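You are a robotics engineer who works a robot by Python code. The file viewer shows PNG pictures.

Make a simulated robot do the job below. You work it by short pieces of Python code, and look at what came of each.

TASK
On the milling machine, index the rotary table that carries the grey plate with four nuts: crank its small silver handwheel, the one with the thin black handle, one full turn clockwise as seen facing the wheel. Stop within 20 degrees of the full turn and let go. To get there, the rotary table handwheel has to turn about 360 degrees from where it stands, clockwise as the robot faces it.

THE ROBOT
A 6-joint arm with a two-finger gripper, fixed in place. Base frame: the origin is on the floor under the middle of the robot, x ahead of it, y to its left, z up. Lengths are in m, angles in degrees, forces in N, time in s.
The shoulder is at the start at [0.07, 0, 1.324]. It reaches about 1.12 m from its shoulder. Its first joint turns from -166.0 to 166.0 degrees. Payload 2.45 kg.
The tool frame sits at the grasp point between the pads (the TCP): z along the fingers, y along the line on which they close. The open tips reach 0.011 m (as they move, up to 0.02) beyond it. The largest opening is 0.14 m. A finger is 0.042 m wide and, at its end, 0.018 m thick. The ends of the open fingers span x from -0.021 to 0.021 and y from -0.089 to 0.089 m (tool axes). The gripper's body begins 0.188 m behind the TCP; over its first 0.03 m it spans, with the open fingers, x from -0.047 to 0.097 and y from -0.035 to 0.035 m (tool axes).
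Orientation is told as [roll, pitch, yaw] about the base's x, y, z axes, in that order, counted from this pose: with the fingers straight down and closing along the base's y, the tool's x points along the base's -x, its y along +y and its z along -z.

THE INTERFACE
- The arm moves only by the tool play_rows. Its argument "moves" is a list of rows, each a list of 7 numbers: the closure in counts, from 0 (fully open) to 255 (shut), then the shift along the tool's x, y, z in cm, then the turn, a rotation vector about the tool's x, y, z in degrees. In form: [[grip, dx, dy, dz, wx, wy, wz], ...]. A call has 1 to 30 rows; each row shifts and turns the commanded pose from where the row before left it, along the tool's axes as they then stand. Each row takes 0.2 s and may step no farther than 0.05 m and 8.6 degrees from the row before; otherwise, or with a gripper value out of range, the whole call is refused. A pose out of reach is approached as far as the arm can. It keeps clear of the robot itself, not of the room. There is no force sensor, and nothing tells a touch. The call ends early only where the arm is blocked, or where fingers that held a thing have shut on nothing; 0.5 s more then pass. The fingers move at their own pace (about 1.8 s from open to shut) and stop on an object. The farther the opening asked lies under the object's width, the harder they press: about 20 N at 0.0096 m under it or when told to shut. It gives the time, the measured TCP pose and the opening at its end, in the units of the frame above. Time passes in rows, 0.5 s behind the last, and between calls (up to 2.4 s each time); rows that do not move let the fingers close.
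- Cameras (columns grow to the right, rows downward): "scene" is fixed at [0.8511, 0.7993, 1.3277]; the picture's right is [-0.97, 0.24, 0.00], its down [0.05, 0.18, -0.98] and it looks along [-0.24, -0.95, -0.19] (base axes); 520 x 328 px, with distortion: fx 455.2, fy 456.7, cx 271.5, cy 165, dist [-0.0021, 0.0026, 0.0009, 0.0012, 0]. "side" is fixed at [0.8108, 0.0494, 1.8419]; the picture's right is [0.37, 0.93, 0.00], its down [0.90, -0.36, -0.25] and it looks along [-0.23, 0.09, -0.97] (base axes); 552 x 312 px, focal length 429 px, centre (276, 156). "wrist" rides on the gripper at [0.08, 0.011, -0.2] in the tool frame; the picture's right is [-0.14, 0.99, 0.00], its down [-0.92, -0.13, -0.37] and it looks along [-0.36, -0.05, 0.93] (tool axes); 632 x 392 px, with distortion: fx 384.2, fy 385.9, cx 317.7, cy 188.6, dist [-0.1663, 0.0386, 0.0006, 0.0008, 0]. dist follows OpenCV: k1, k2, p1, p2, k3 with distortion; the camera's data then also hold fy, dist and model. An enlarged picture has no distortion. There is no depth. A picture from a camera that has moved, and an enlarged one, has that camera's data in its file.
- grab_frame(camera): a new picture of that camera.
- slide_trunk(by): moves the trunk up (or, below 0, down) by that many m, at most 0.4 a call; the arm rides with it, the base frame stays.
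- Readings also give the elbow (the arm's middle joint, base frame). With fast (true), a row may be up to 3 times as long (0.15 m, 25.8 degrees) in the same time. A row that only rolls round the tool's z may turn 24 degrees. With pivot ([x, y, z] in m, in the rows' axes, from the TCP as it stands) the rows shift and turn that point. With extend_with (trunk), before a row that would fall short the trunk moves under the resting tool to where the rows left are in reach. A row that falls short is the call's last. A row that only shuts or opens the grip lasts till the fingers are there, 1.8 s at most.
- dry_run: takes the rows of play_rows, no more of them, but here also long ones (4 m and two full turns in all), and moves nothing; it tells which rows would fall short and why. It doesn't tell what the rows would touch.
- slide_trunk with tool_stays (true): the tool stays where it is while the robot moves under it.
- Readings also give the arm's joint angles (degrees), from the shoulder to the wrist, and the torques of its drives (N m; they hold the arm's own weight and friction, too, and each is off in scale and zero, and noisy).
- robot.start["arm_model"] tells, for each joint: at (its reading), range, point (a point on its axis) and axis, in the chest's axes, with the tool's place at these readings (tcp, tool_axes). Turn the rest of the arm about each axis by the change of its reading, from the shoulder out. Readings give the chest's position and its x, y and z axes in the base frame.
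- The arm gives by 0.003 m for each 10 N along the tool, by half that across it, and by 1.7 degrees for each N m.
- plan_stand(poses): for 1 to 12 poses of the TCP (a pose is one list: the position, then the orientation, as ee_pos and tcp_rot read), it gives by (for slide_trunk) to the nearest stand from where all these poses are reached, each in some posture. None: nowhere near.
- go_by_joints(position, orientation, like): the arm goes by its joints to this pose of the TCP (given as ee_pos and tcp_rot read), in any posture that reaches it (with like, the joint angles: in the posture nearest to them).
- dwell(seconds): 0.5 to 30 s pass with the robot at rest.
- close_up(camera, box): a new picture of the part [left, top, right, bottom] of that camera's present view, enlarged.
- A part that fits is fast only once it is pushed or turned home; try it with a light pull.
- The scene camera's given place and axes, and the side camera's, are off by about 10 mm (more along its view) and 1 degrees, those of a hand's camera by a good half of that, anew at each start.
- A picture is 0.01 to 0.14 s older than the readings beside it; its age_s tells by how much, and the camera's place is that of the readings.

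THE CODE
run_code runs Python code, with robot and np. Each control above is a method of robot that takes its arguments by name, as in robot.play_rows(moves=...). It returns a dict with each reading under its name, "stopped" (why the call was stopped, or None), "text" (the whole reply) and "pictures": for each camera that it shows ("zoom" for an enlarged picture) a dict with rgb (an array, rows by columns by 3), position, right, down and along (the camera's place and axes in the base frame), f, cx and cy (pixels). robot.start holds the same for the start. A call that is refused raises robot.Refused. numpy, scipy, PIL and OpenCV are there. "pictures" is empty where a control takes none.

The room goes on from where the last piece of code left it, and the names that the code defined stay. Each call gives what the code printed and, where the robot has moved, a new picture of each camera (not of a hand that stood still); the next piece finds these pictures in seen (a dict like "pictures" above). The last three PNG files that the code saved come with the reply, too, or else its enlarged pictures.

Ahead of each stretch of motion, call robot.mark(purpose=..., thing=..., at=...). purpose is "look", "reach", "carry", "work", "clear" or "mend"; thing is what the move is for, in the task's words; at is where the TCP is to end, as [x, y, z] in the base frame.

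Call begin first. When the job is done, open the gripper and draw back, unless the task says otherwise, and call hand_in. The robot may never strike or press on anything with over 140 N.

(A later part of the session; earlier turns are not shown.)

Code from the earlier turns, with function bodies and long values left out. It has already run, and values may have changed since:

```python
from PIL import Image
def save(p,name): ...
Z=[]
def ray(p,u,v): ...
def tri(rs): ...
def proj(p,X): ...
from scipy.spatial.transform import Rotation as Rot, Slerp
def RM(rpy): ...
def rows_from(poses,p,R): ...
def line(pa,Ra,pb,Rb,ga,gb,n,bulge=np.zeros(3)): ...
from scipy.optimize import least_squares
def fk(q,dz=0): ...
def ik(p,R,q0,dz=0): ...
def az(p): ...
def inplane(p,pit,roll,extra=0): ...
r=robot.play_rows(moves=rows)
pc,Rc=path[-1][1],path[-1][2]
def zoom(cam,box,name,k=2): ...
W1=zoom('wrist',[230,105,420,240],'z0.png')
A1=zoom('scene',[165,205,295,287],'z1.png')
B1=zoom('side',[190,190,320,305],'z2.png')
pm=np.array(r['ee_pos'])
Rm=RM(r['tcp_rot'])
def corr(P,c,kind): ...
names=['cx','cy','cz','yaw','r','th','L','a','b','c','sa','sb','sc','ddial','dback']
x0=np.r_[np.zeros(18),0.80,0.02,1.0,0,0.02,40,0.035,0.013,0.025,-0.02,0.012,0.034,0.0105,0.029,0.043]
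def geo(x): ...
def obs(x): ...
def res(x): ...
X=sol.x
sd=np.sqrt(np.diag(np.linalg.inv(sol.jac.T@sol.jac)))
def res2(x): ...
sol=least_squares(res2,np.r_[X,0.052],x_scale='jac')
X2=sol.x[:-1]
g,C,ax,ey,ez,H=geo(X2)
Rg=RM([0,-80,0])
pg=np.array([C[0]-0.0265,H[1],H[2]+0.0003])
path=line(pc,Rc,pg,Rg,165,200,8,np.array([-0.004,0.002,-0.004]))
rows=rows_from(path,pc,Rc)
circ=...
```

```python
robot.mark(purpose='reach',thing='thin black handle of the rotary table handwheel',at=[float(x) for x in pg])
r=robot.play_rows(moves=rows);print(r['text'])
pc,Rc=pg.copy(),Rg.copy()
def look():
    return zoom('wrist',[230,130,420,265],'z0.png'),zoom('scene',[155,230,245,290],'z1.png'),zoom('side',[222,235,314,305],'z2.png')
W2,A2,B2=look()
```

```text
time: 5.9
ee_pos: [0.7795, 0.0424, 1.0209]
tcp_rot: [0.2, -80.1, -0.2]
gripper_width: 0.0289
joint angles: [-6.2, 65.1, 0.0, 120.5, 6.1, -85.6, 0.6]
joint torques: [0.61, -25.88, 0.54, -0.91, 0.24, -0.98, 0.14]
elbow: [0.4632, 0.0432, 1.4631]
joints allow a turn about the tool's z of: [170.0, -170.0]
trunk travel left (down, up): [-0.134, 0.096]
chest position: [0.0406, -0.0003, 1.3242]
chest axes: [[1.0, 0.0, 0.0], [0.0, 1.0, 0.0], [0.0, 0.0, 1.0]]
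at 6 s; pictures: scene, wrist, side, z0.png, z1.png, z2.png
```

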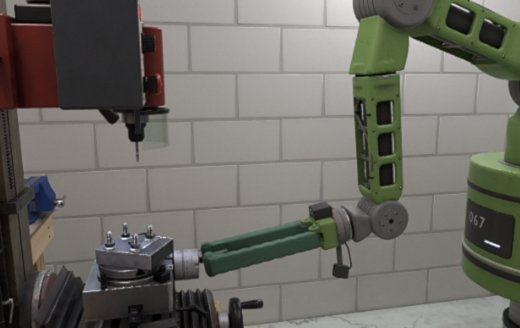

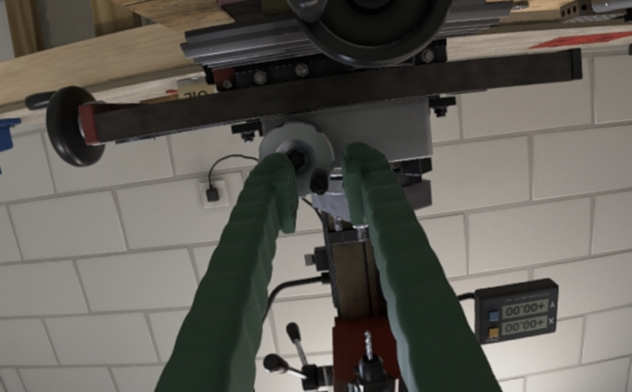

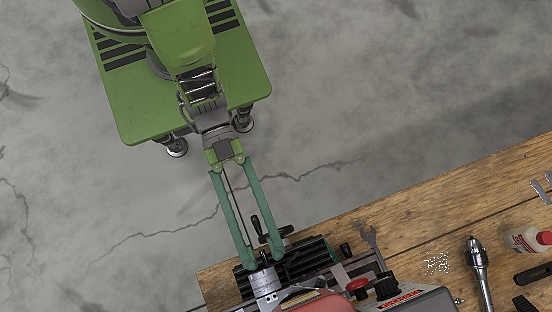

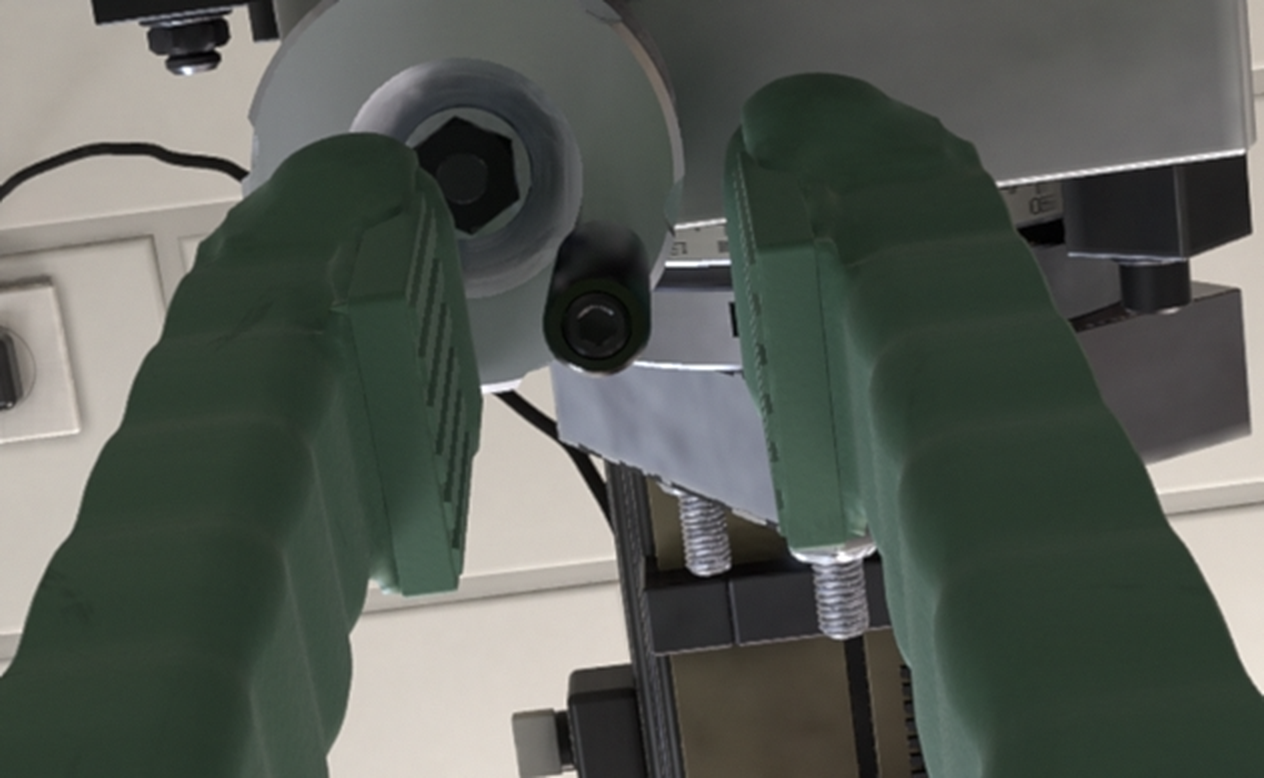

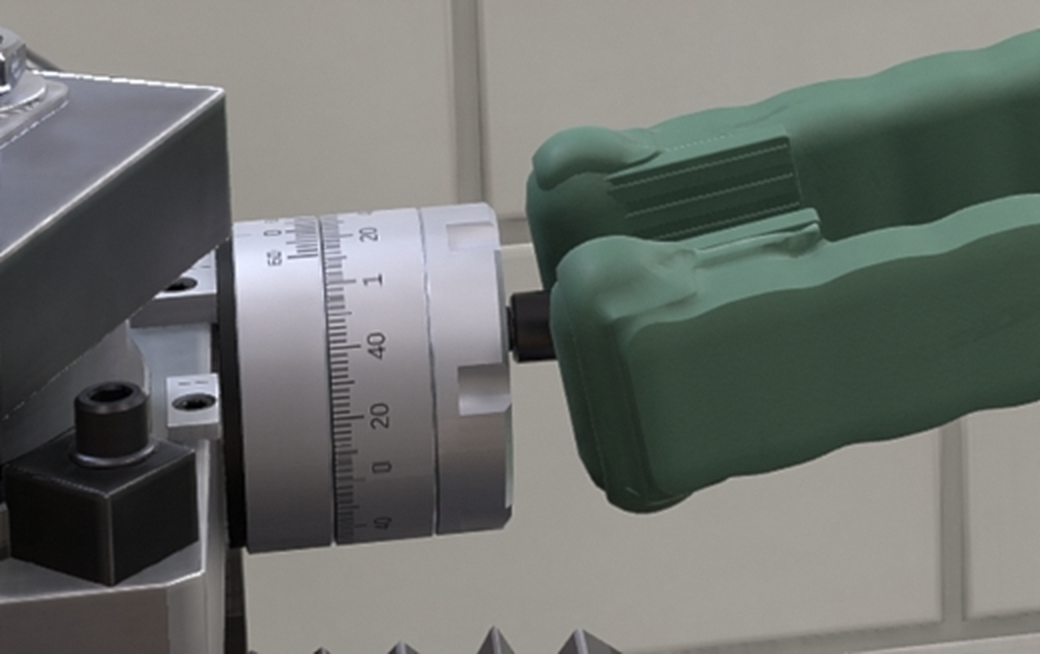

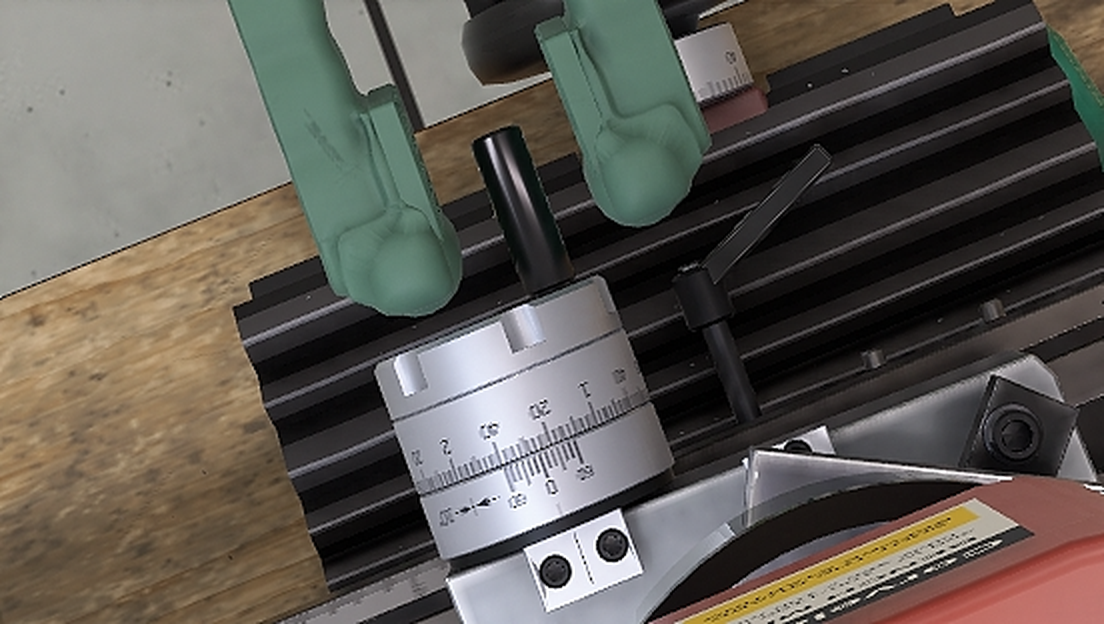

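```python
Q=corr(W2,X2[12:18],2);print(2*proj(Q,H-g['L']*ax),2*proj(Q,H),2*proj(Q,C))
pm2=np.array(r['ee_pos']);Rm2=RM(r['tcp_rot'])
pg=np.array([0.7815,0.0422,1.019])
robot.mark(purpose='reach',thing='thin black handle of the rotary table handwheel',at=[float(x) for x in pg])
rows=rows_from([(215,pg,Rm2)],pm2,Rm2)+[[255,0,0,0,0,0,0]]
r=robot.play_rows(moves=rows);print(r['text'])
W3,A3,B3=look()
```

```text
[583.9553 319.6548] [590.6356 261.0262] [448.1095 176.2667]
time: 6.8
ee_pos: [0.7809, 0.042, 1.0187]
tcp_rot: [0.1, -80.1, -0.1]
gripper_width: 0.0111
joint angles: [-6.1, 65.4, 0.0, 120.0, 6.0, -85.4, 0.6]
joint torques: [2.36, -27.05, 0.9, -1.81, 0.72, -1.3, 0.16]
elbow: [0.4639, 0.0404, 1.4591]
joints allow a turn about the tool's z of: [170.0, -170.0]
trunk travel left (down, up): [-0.134, 0.096]
chest position: [0.0406, -0.0001, 1.3241]
chest axes: [[1.0, 0.0, 0.0], [0.0, 1.0, -0.0001], [0.0, 0.0001, 1.0]]
at 7 s; pictures: scene, wrist, side, z0.png, z1.png, z2.png
```

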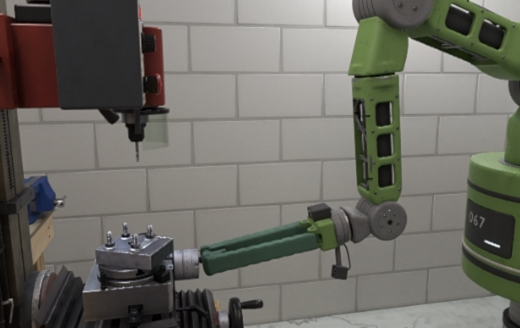

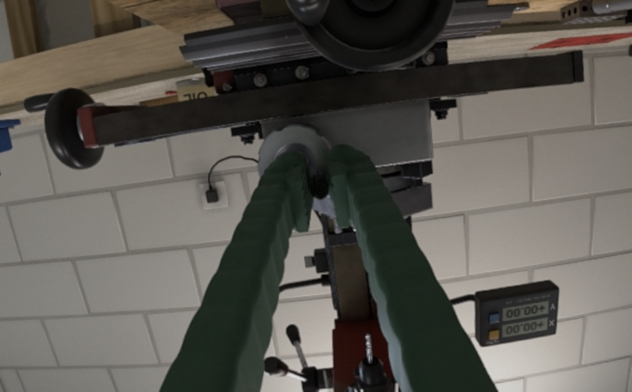

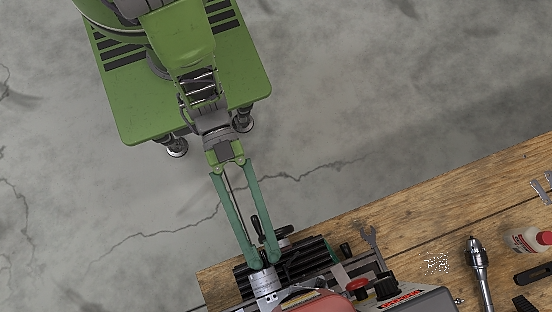

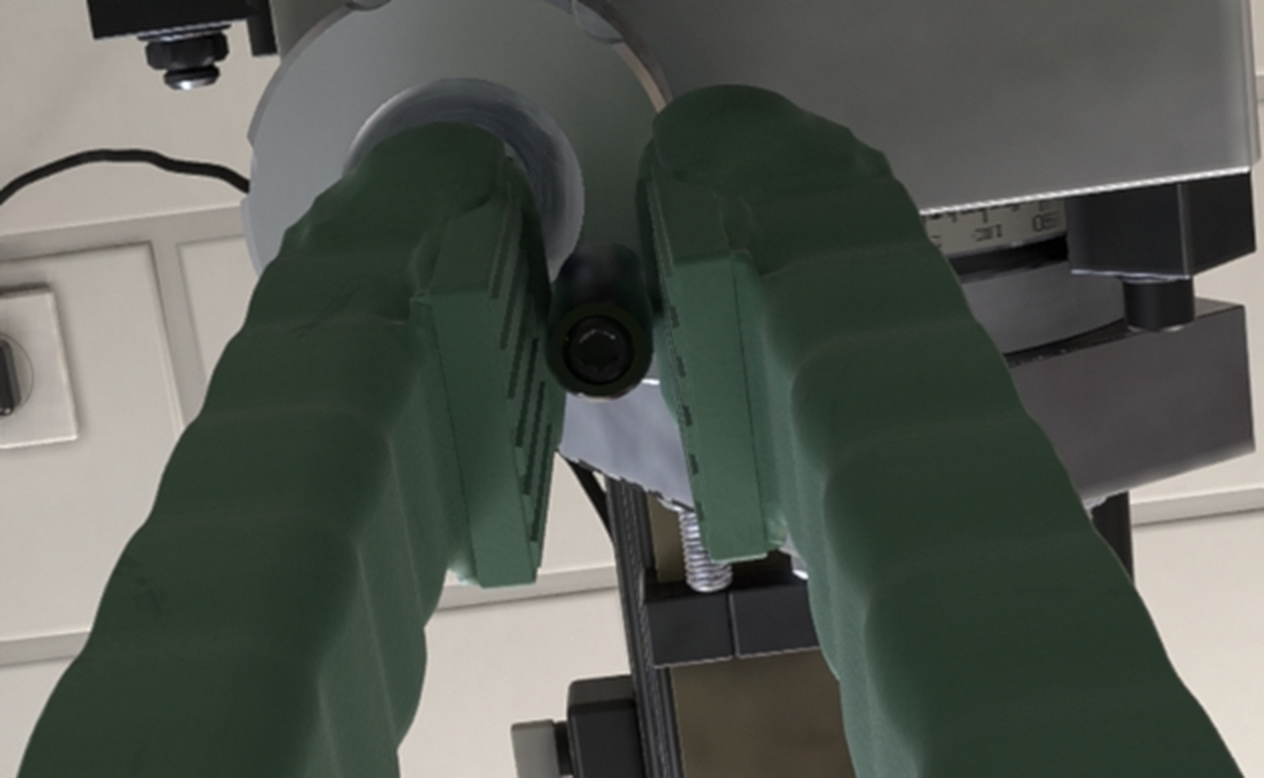

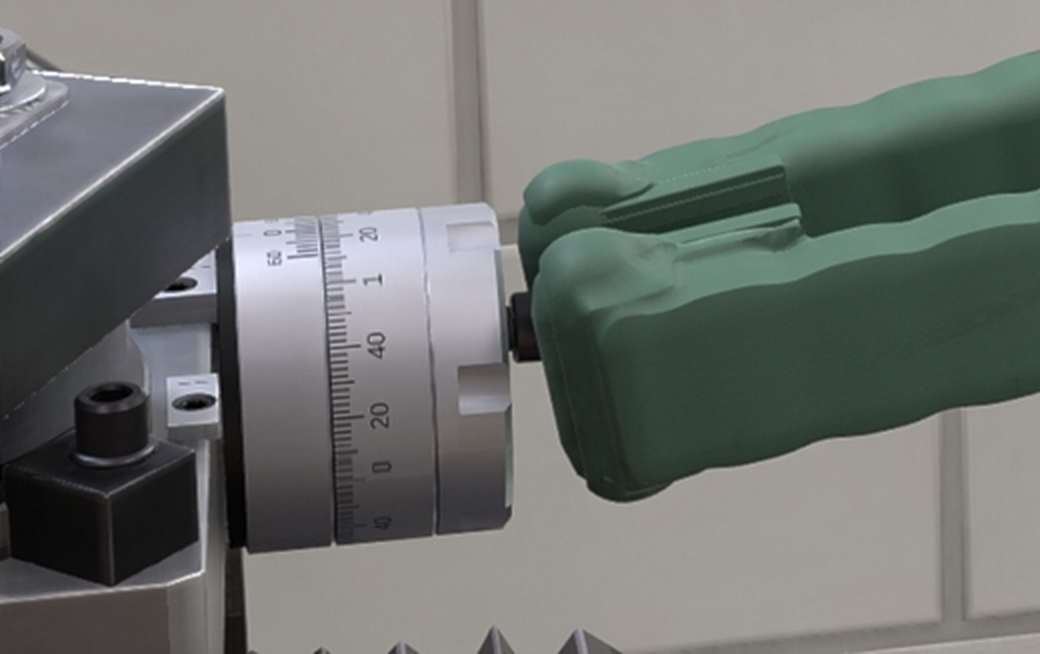

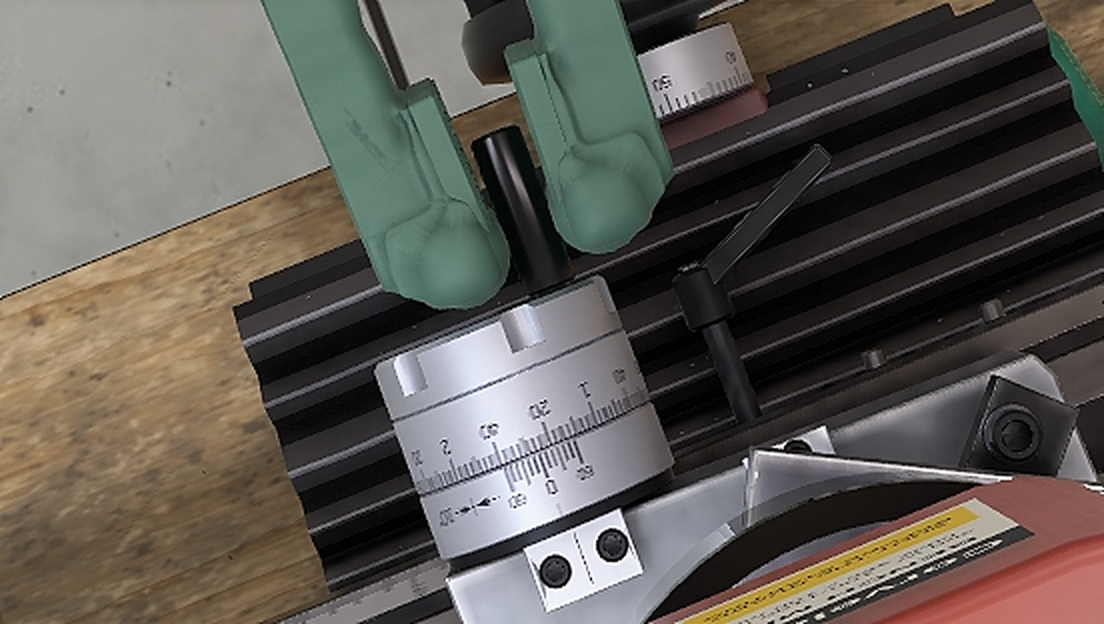

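```python
pgm=np.array(r['ee_pos']);Rgm=RM(r['tcp_rot']);th0=g['th'];rad=0.0188
def cp(a):
    t=np.radians(th0+a);t0=np.radians(th0)
    return pgm+rad*np.array([0,np.cos(t)-np.cos(t0),np.sin(t)-np.sin(t0)])
angs=[5,14,26,39,52,65,78,91,103,113,120]
robot.mark(purpose='work',thing='rotary table handwheel',at=[float(x) for x in cp(120)])
r=robot.play_rows(moves=rows_from([(255,cp(a),Rgm) for a in angs],pgm,Rgm));print(r['text'],cp(120))
W4,A4,B4=look()
```

```text
time: 9.3
ee_pos: [0.781, 0.0103, 1.0151]
tcp_rot: [0.2, -80.1, 0.0]
gripper_width: 0.0111
joint angles: [-1.3, 66.1, 0.0, 119.9, 1.2, -86.1, 0.2]
joint torques: [2.12, -25.57, 0.74, -1.26, 1.2, -0.69, 0.19]
elbow: [0.4651, 0.0068, 1.4575]
joints allow a turn about the tool's z of: [170.0, -170.0]
trunk travel left (down, up): [-0.134, 0.096]
chest position: [0.0404, -0.0001, 1.3242]
chest axes: [[1.0, 0.0, 0.0002], [0.0, 1.0, -0.0001], [-0.0002, 0.0001, 1.0]] [0.7809 0.0098 1.0138]
at 9 s; pictures: scene, wrist, side, z0.png, z1.png, z2.png
```

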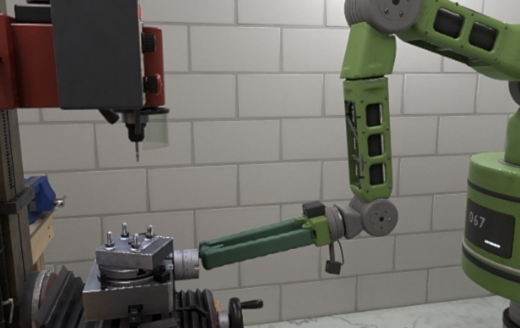

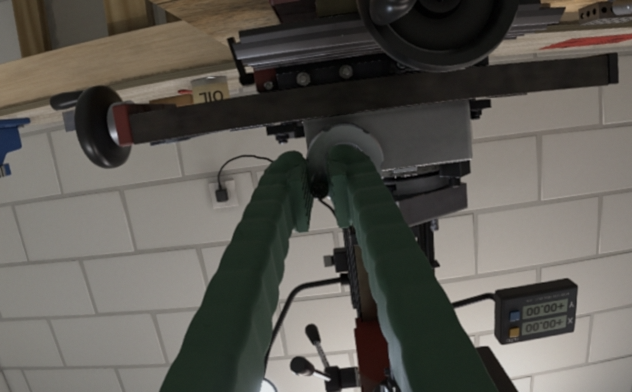

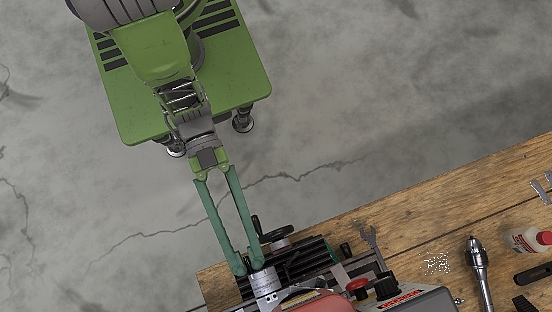

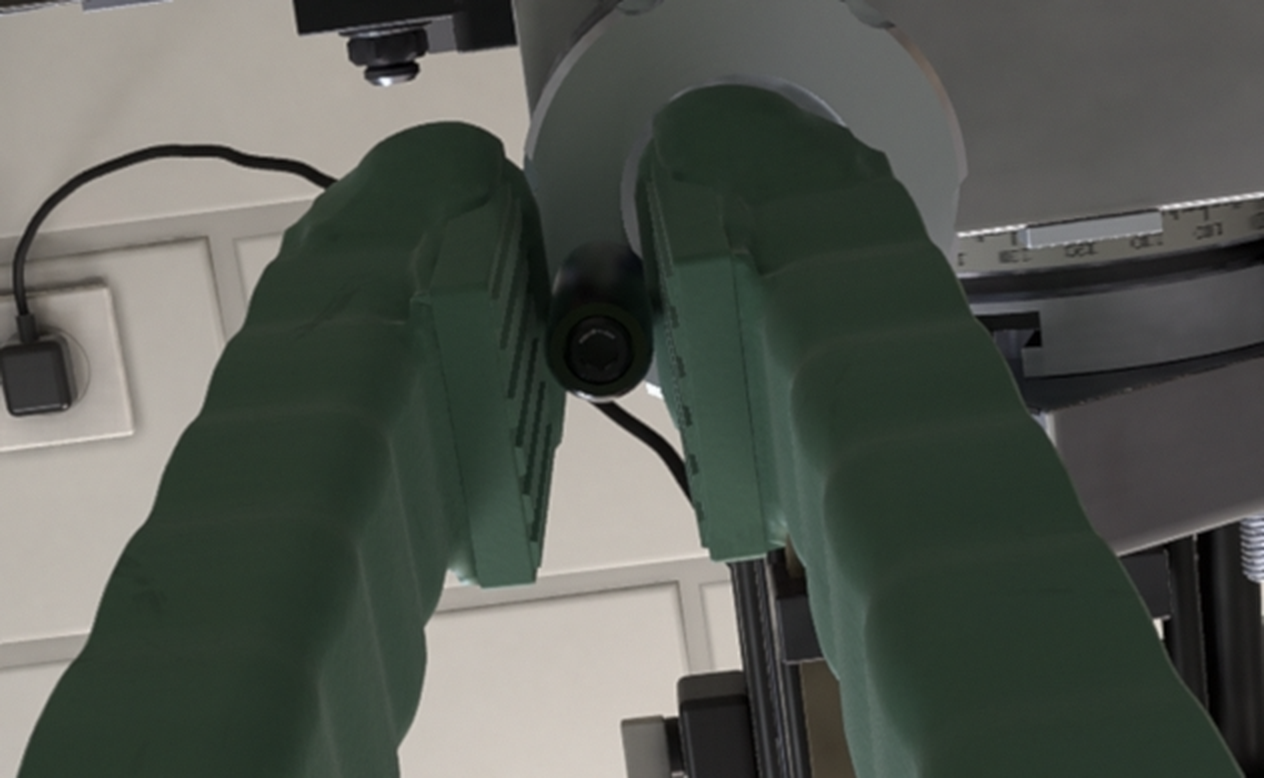

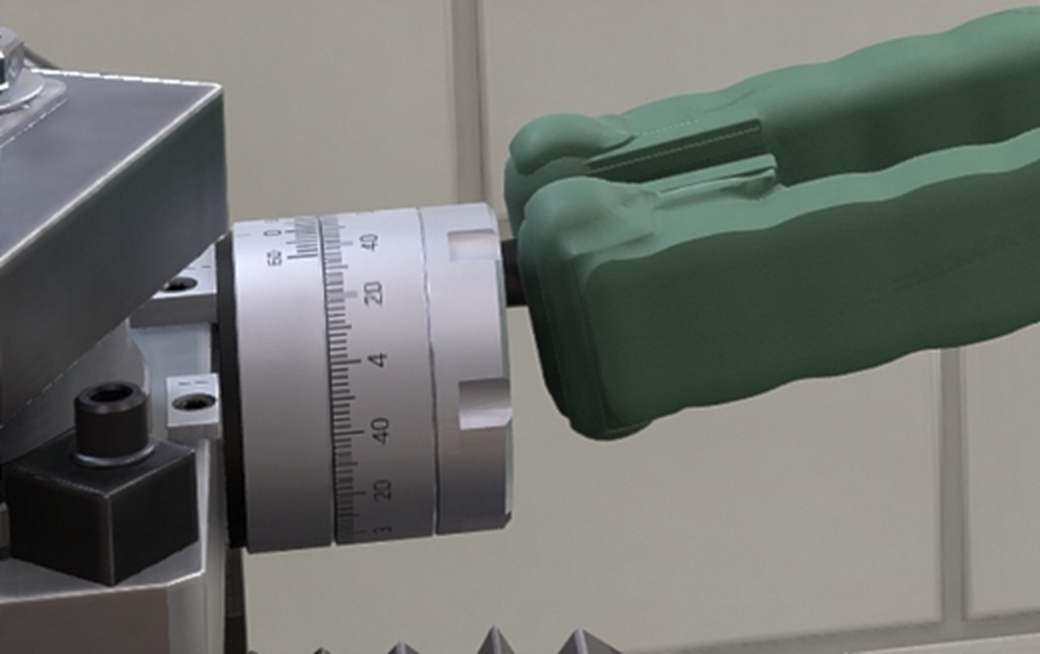

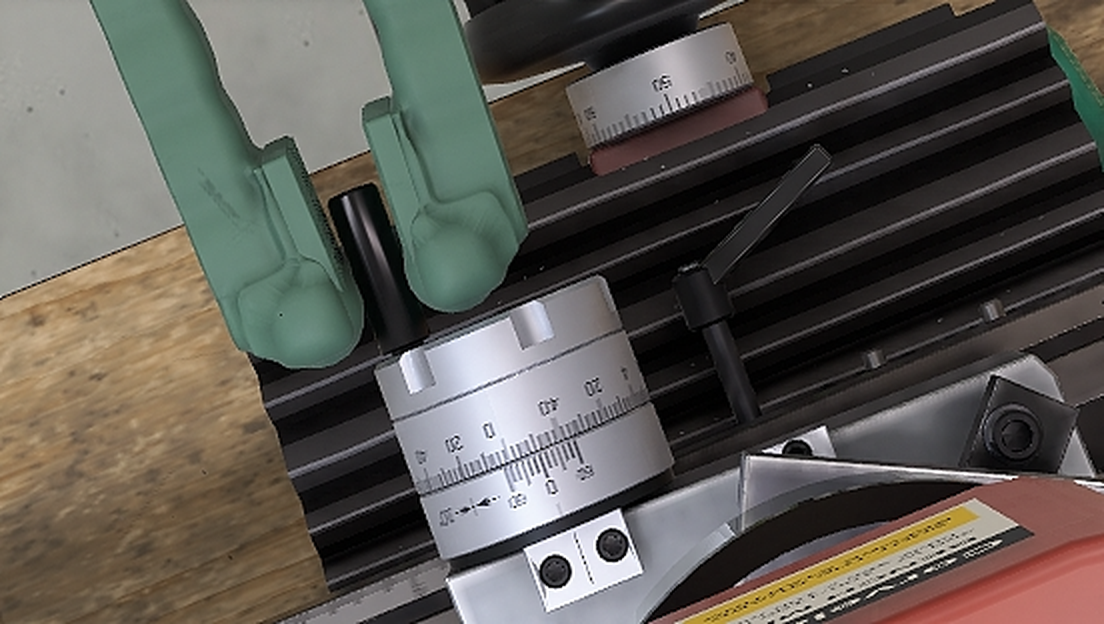

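```python
angs=[126,136]+list(np.linspace(149,347,16))+[357,363]
robot.mark(purpose='work',thing='rotary table handwheel',at=[float(x) for x in cp(363)])
r=robot.play_rows(moves=rows_from([(255,cp(a),Rgm) for a in angs],cp(120),Rgm));print(r['text'],cp(363))
W5,A5,B5=look()
```

```text
time: 13.6
ee_pos: [0.7817, 0.0435, 1.0168]
tcp_rot: [0.2, -79.9, -0.2]
gripper_width: 0.0111
joint angles: [-6.1, 65.5, 0.0, 120.0, 6.0, -85.4, 0.6]
joint torques: [2.57, -26.55, 0.57, -2.21, 1.21, -1.33, 0.14]
elbow: [0.4643, 0.0449, 1.4587]
joints allow a turn about the tool's z of: [170.0, -170.0]
trunk travel left (down, up): [-0.134, 0.096]
chest position: [0.0407, -0.0001, 1.3242]
chest axes: [[1.0, 0.0, -0.0001], [0.0, 1.0, -0.0002], [0.0001, 0.0002, 1.0]] [0.7809 0.0414 1.0195]
at 14 s; pictures: scene, wrist, side, z0.png, z1.png, z2.png
```

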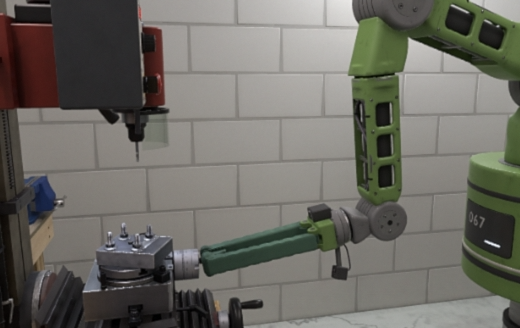

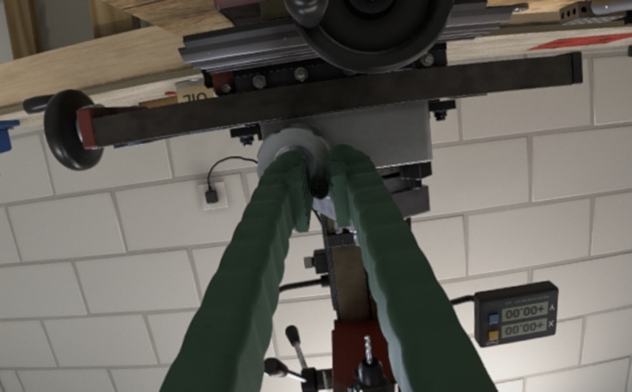

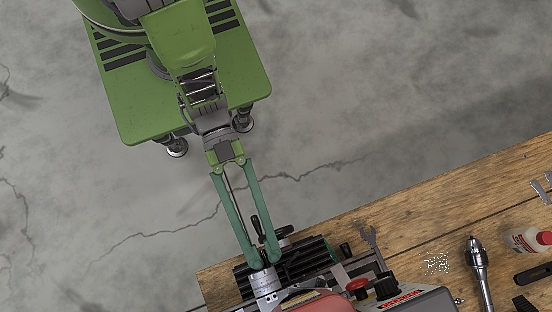

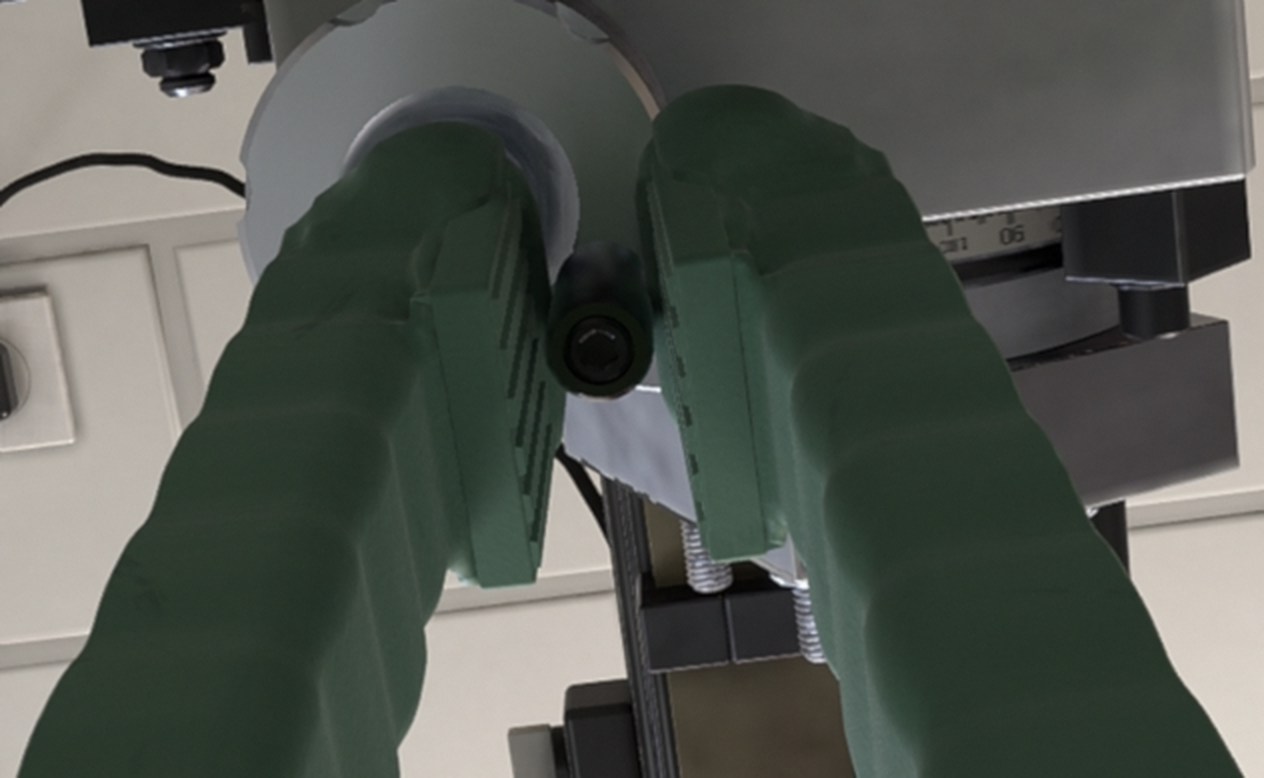

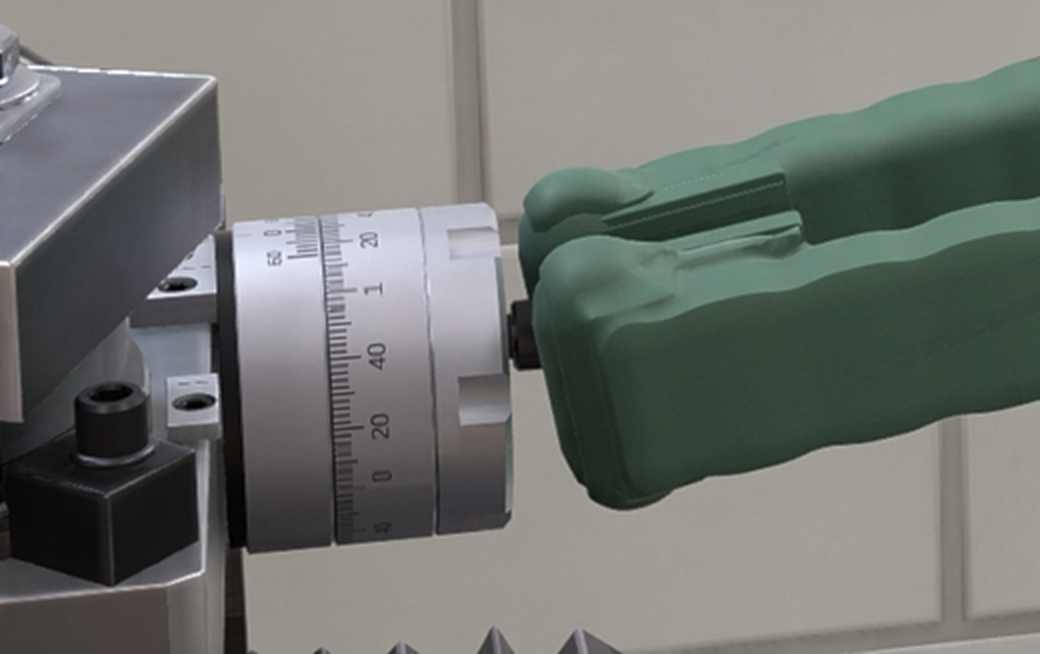

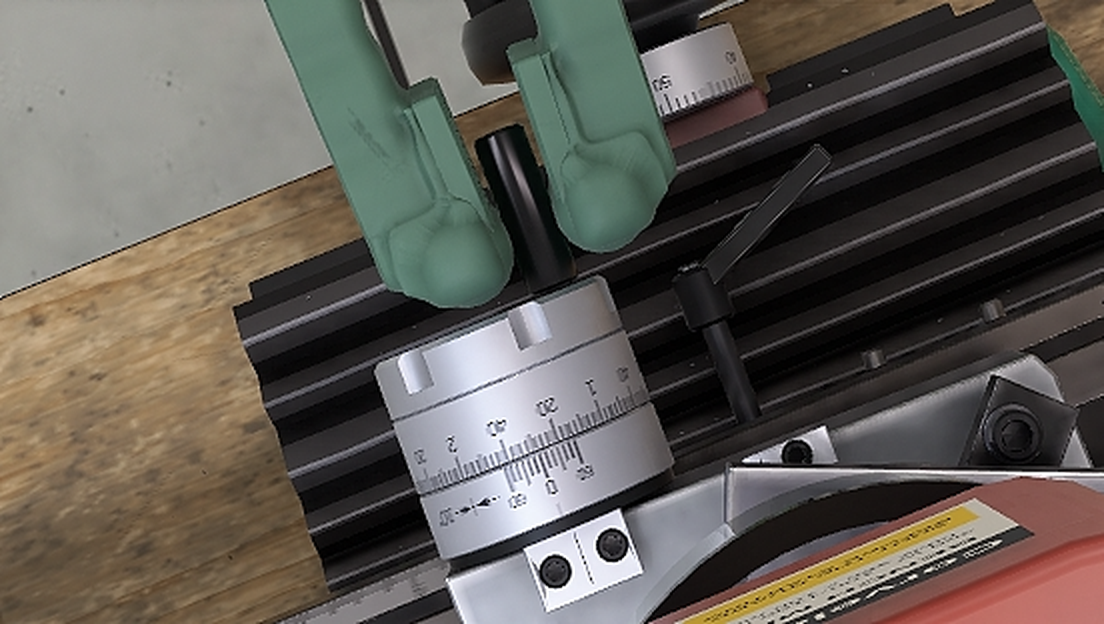

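```python
pa=cp(363);pb=pa+np.array([-0.10,0,0.03])
robot.mark(purpose='clear',thing='rotary table handwheel',at=[float(x) for x in pb])
rows=[[190,0,0,0,0,0,0]]+rows_from(line(pa,Rgm,pb,Rgm,170,0,8),pa,Rgm)
r=robot.play_rows(moves=rows);print(r['text'])
W6=zoom('wrist',[230,95,420,230],'z0.png');A6=zoom('scene',[155,235,235,288],'z1.png');B6=zoom('side',[222,245,314,305],'z2.png')
```

```text
time: 16.8
ee_pos: [0.6806, 0.039, 1.0494]
tcp_rot: [-1.5, -80.2, 1.7]
gripper_width: 0.14
joint angles: [-7.7, 62.6, 0.0, 136.7, 7.5, -99.3, 2.3]
joint torques: [0.65, -22.45, 0.62, 0.73, 0.38, -1.04, 0.22]
elbow: [0.4547, 0.0522, 1.4772]
joints allow a turn about the tool's z of: [170.0, -170.0]
trunk travel left (down, up): [-0.134, 0.096]
chest position: [0.0404, -0.0002, 1.3242]
chest axes: [[1.0, 0.0, 0.0002], [0.0, 1.0, -0.0001], [-0.0002, 0.0001, 1.0]]
at 17 s; pictures: scene, wrist, side, z0.png, z1.png, z2.png
```

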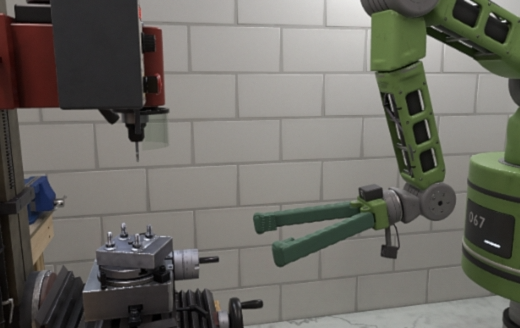

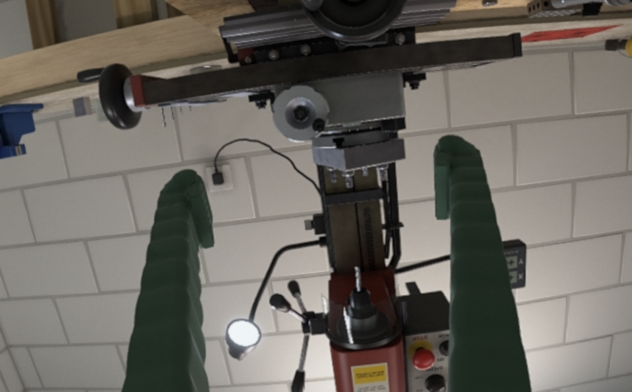

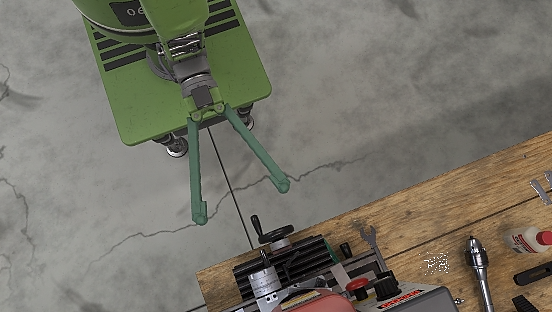

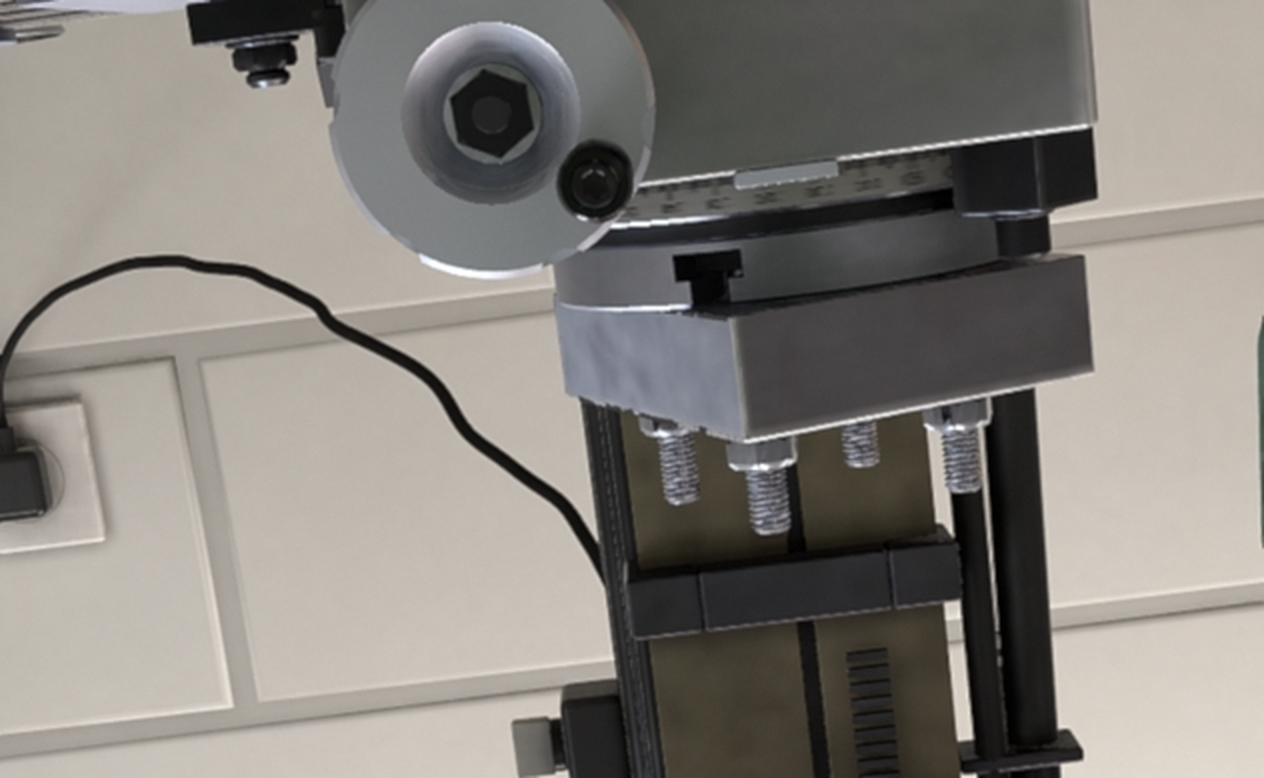

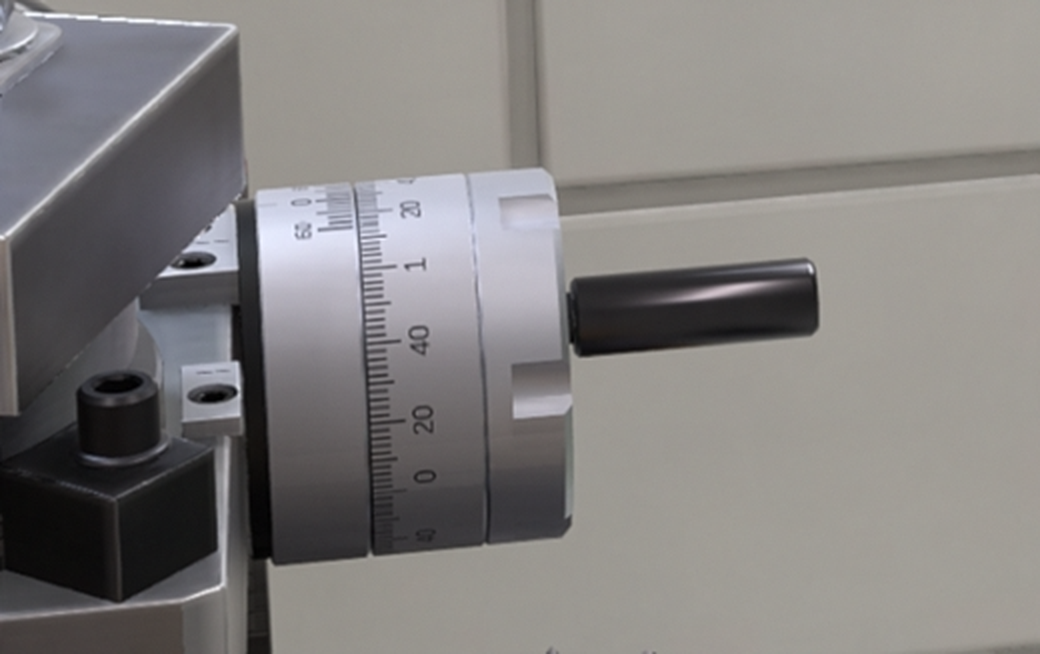

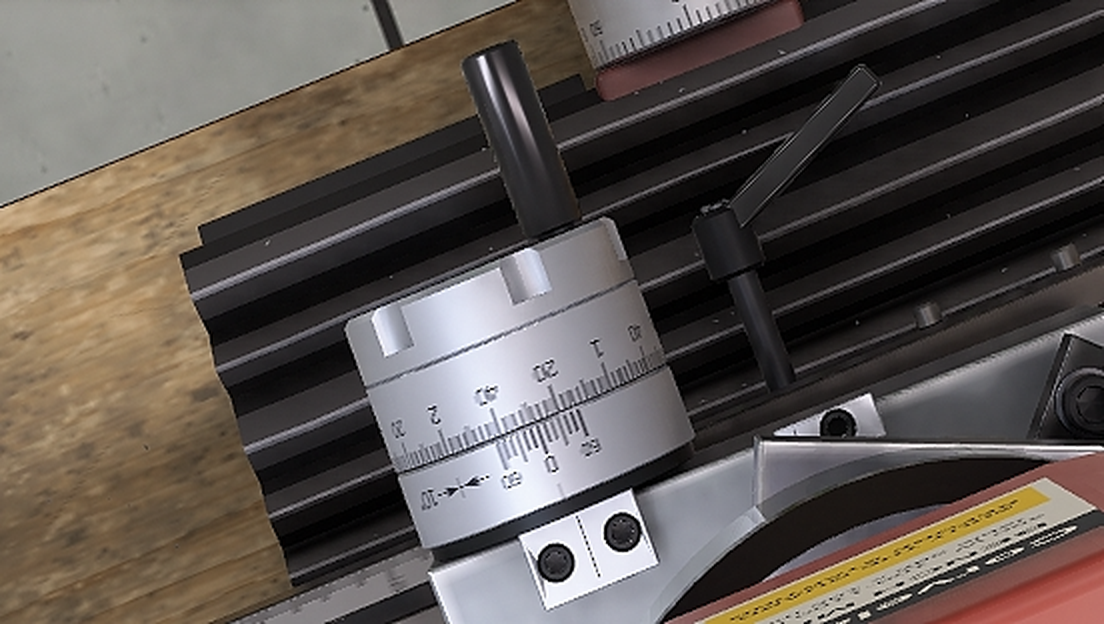

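Request:
hand_in()

```text
Handed in.
```

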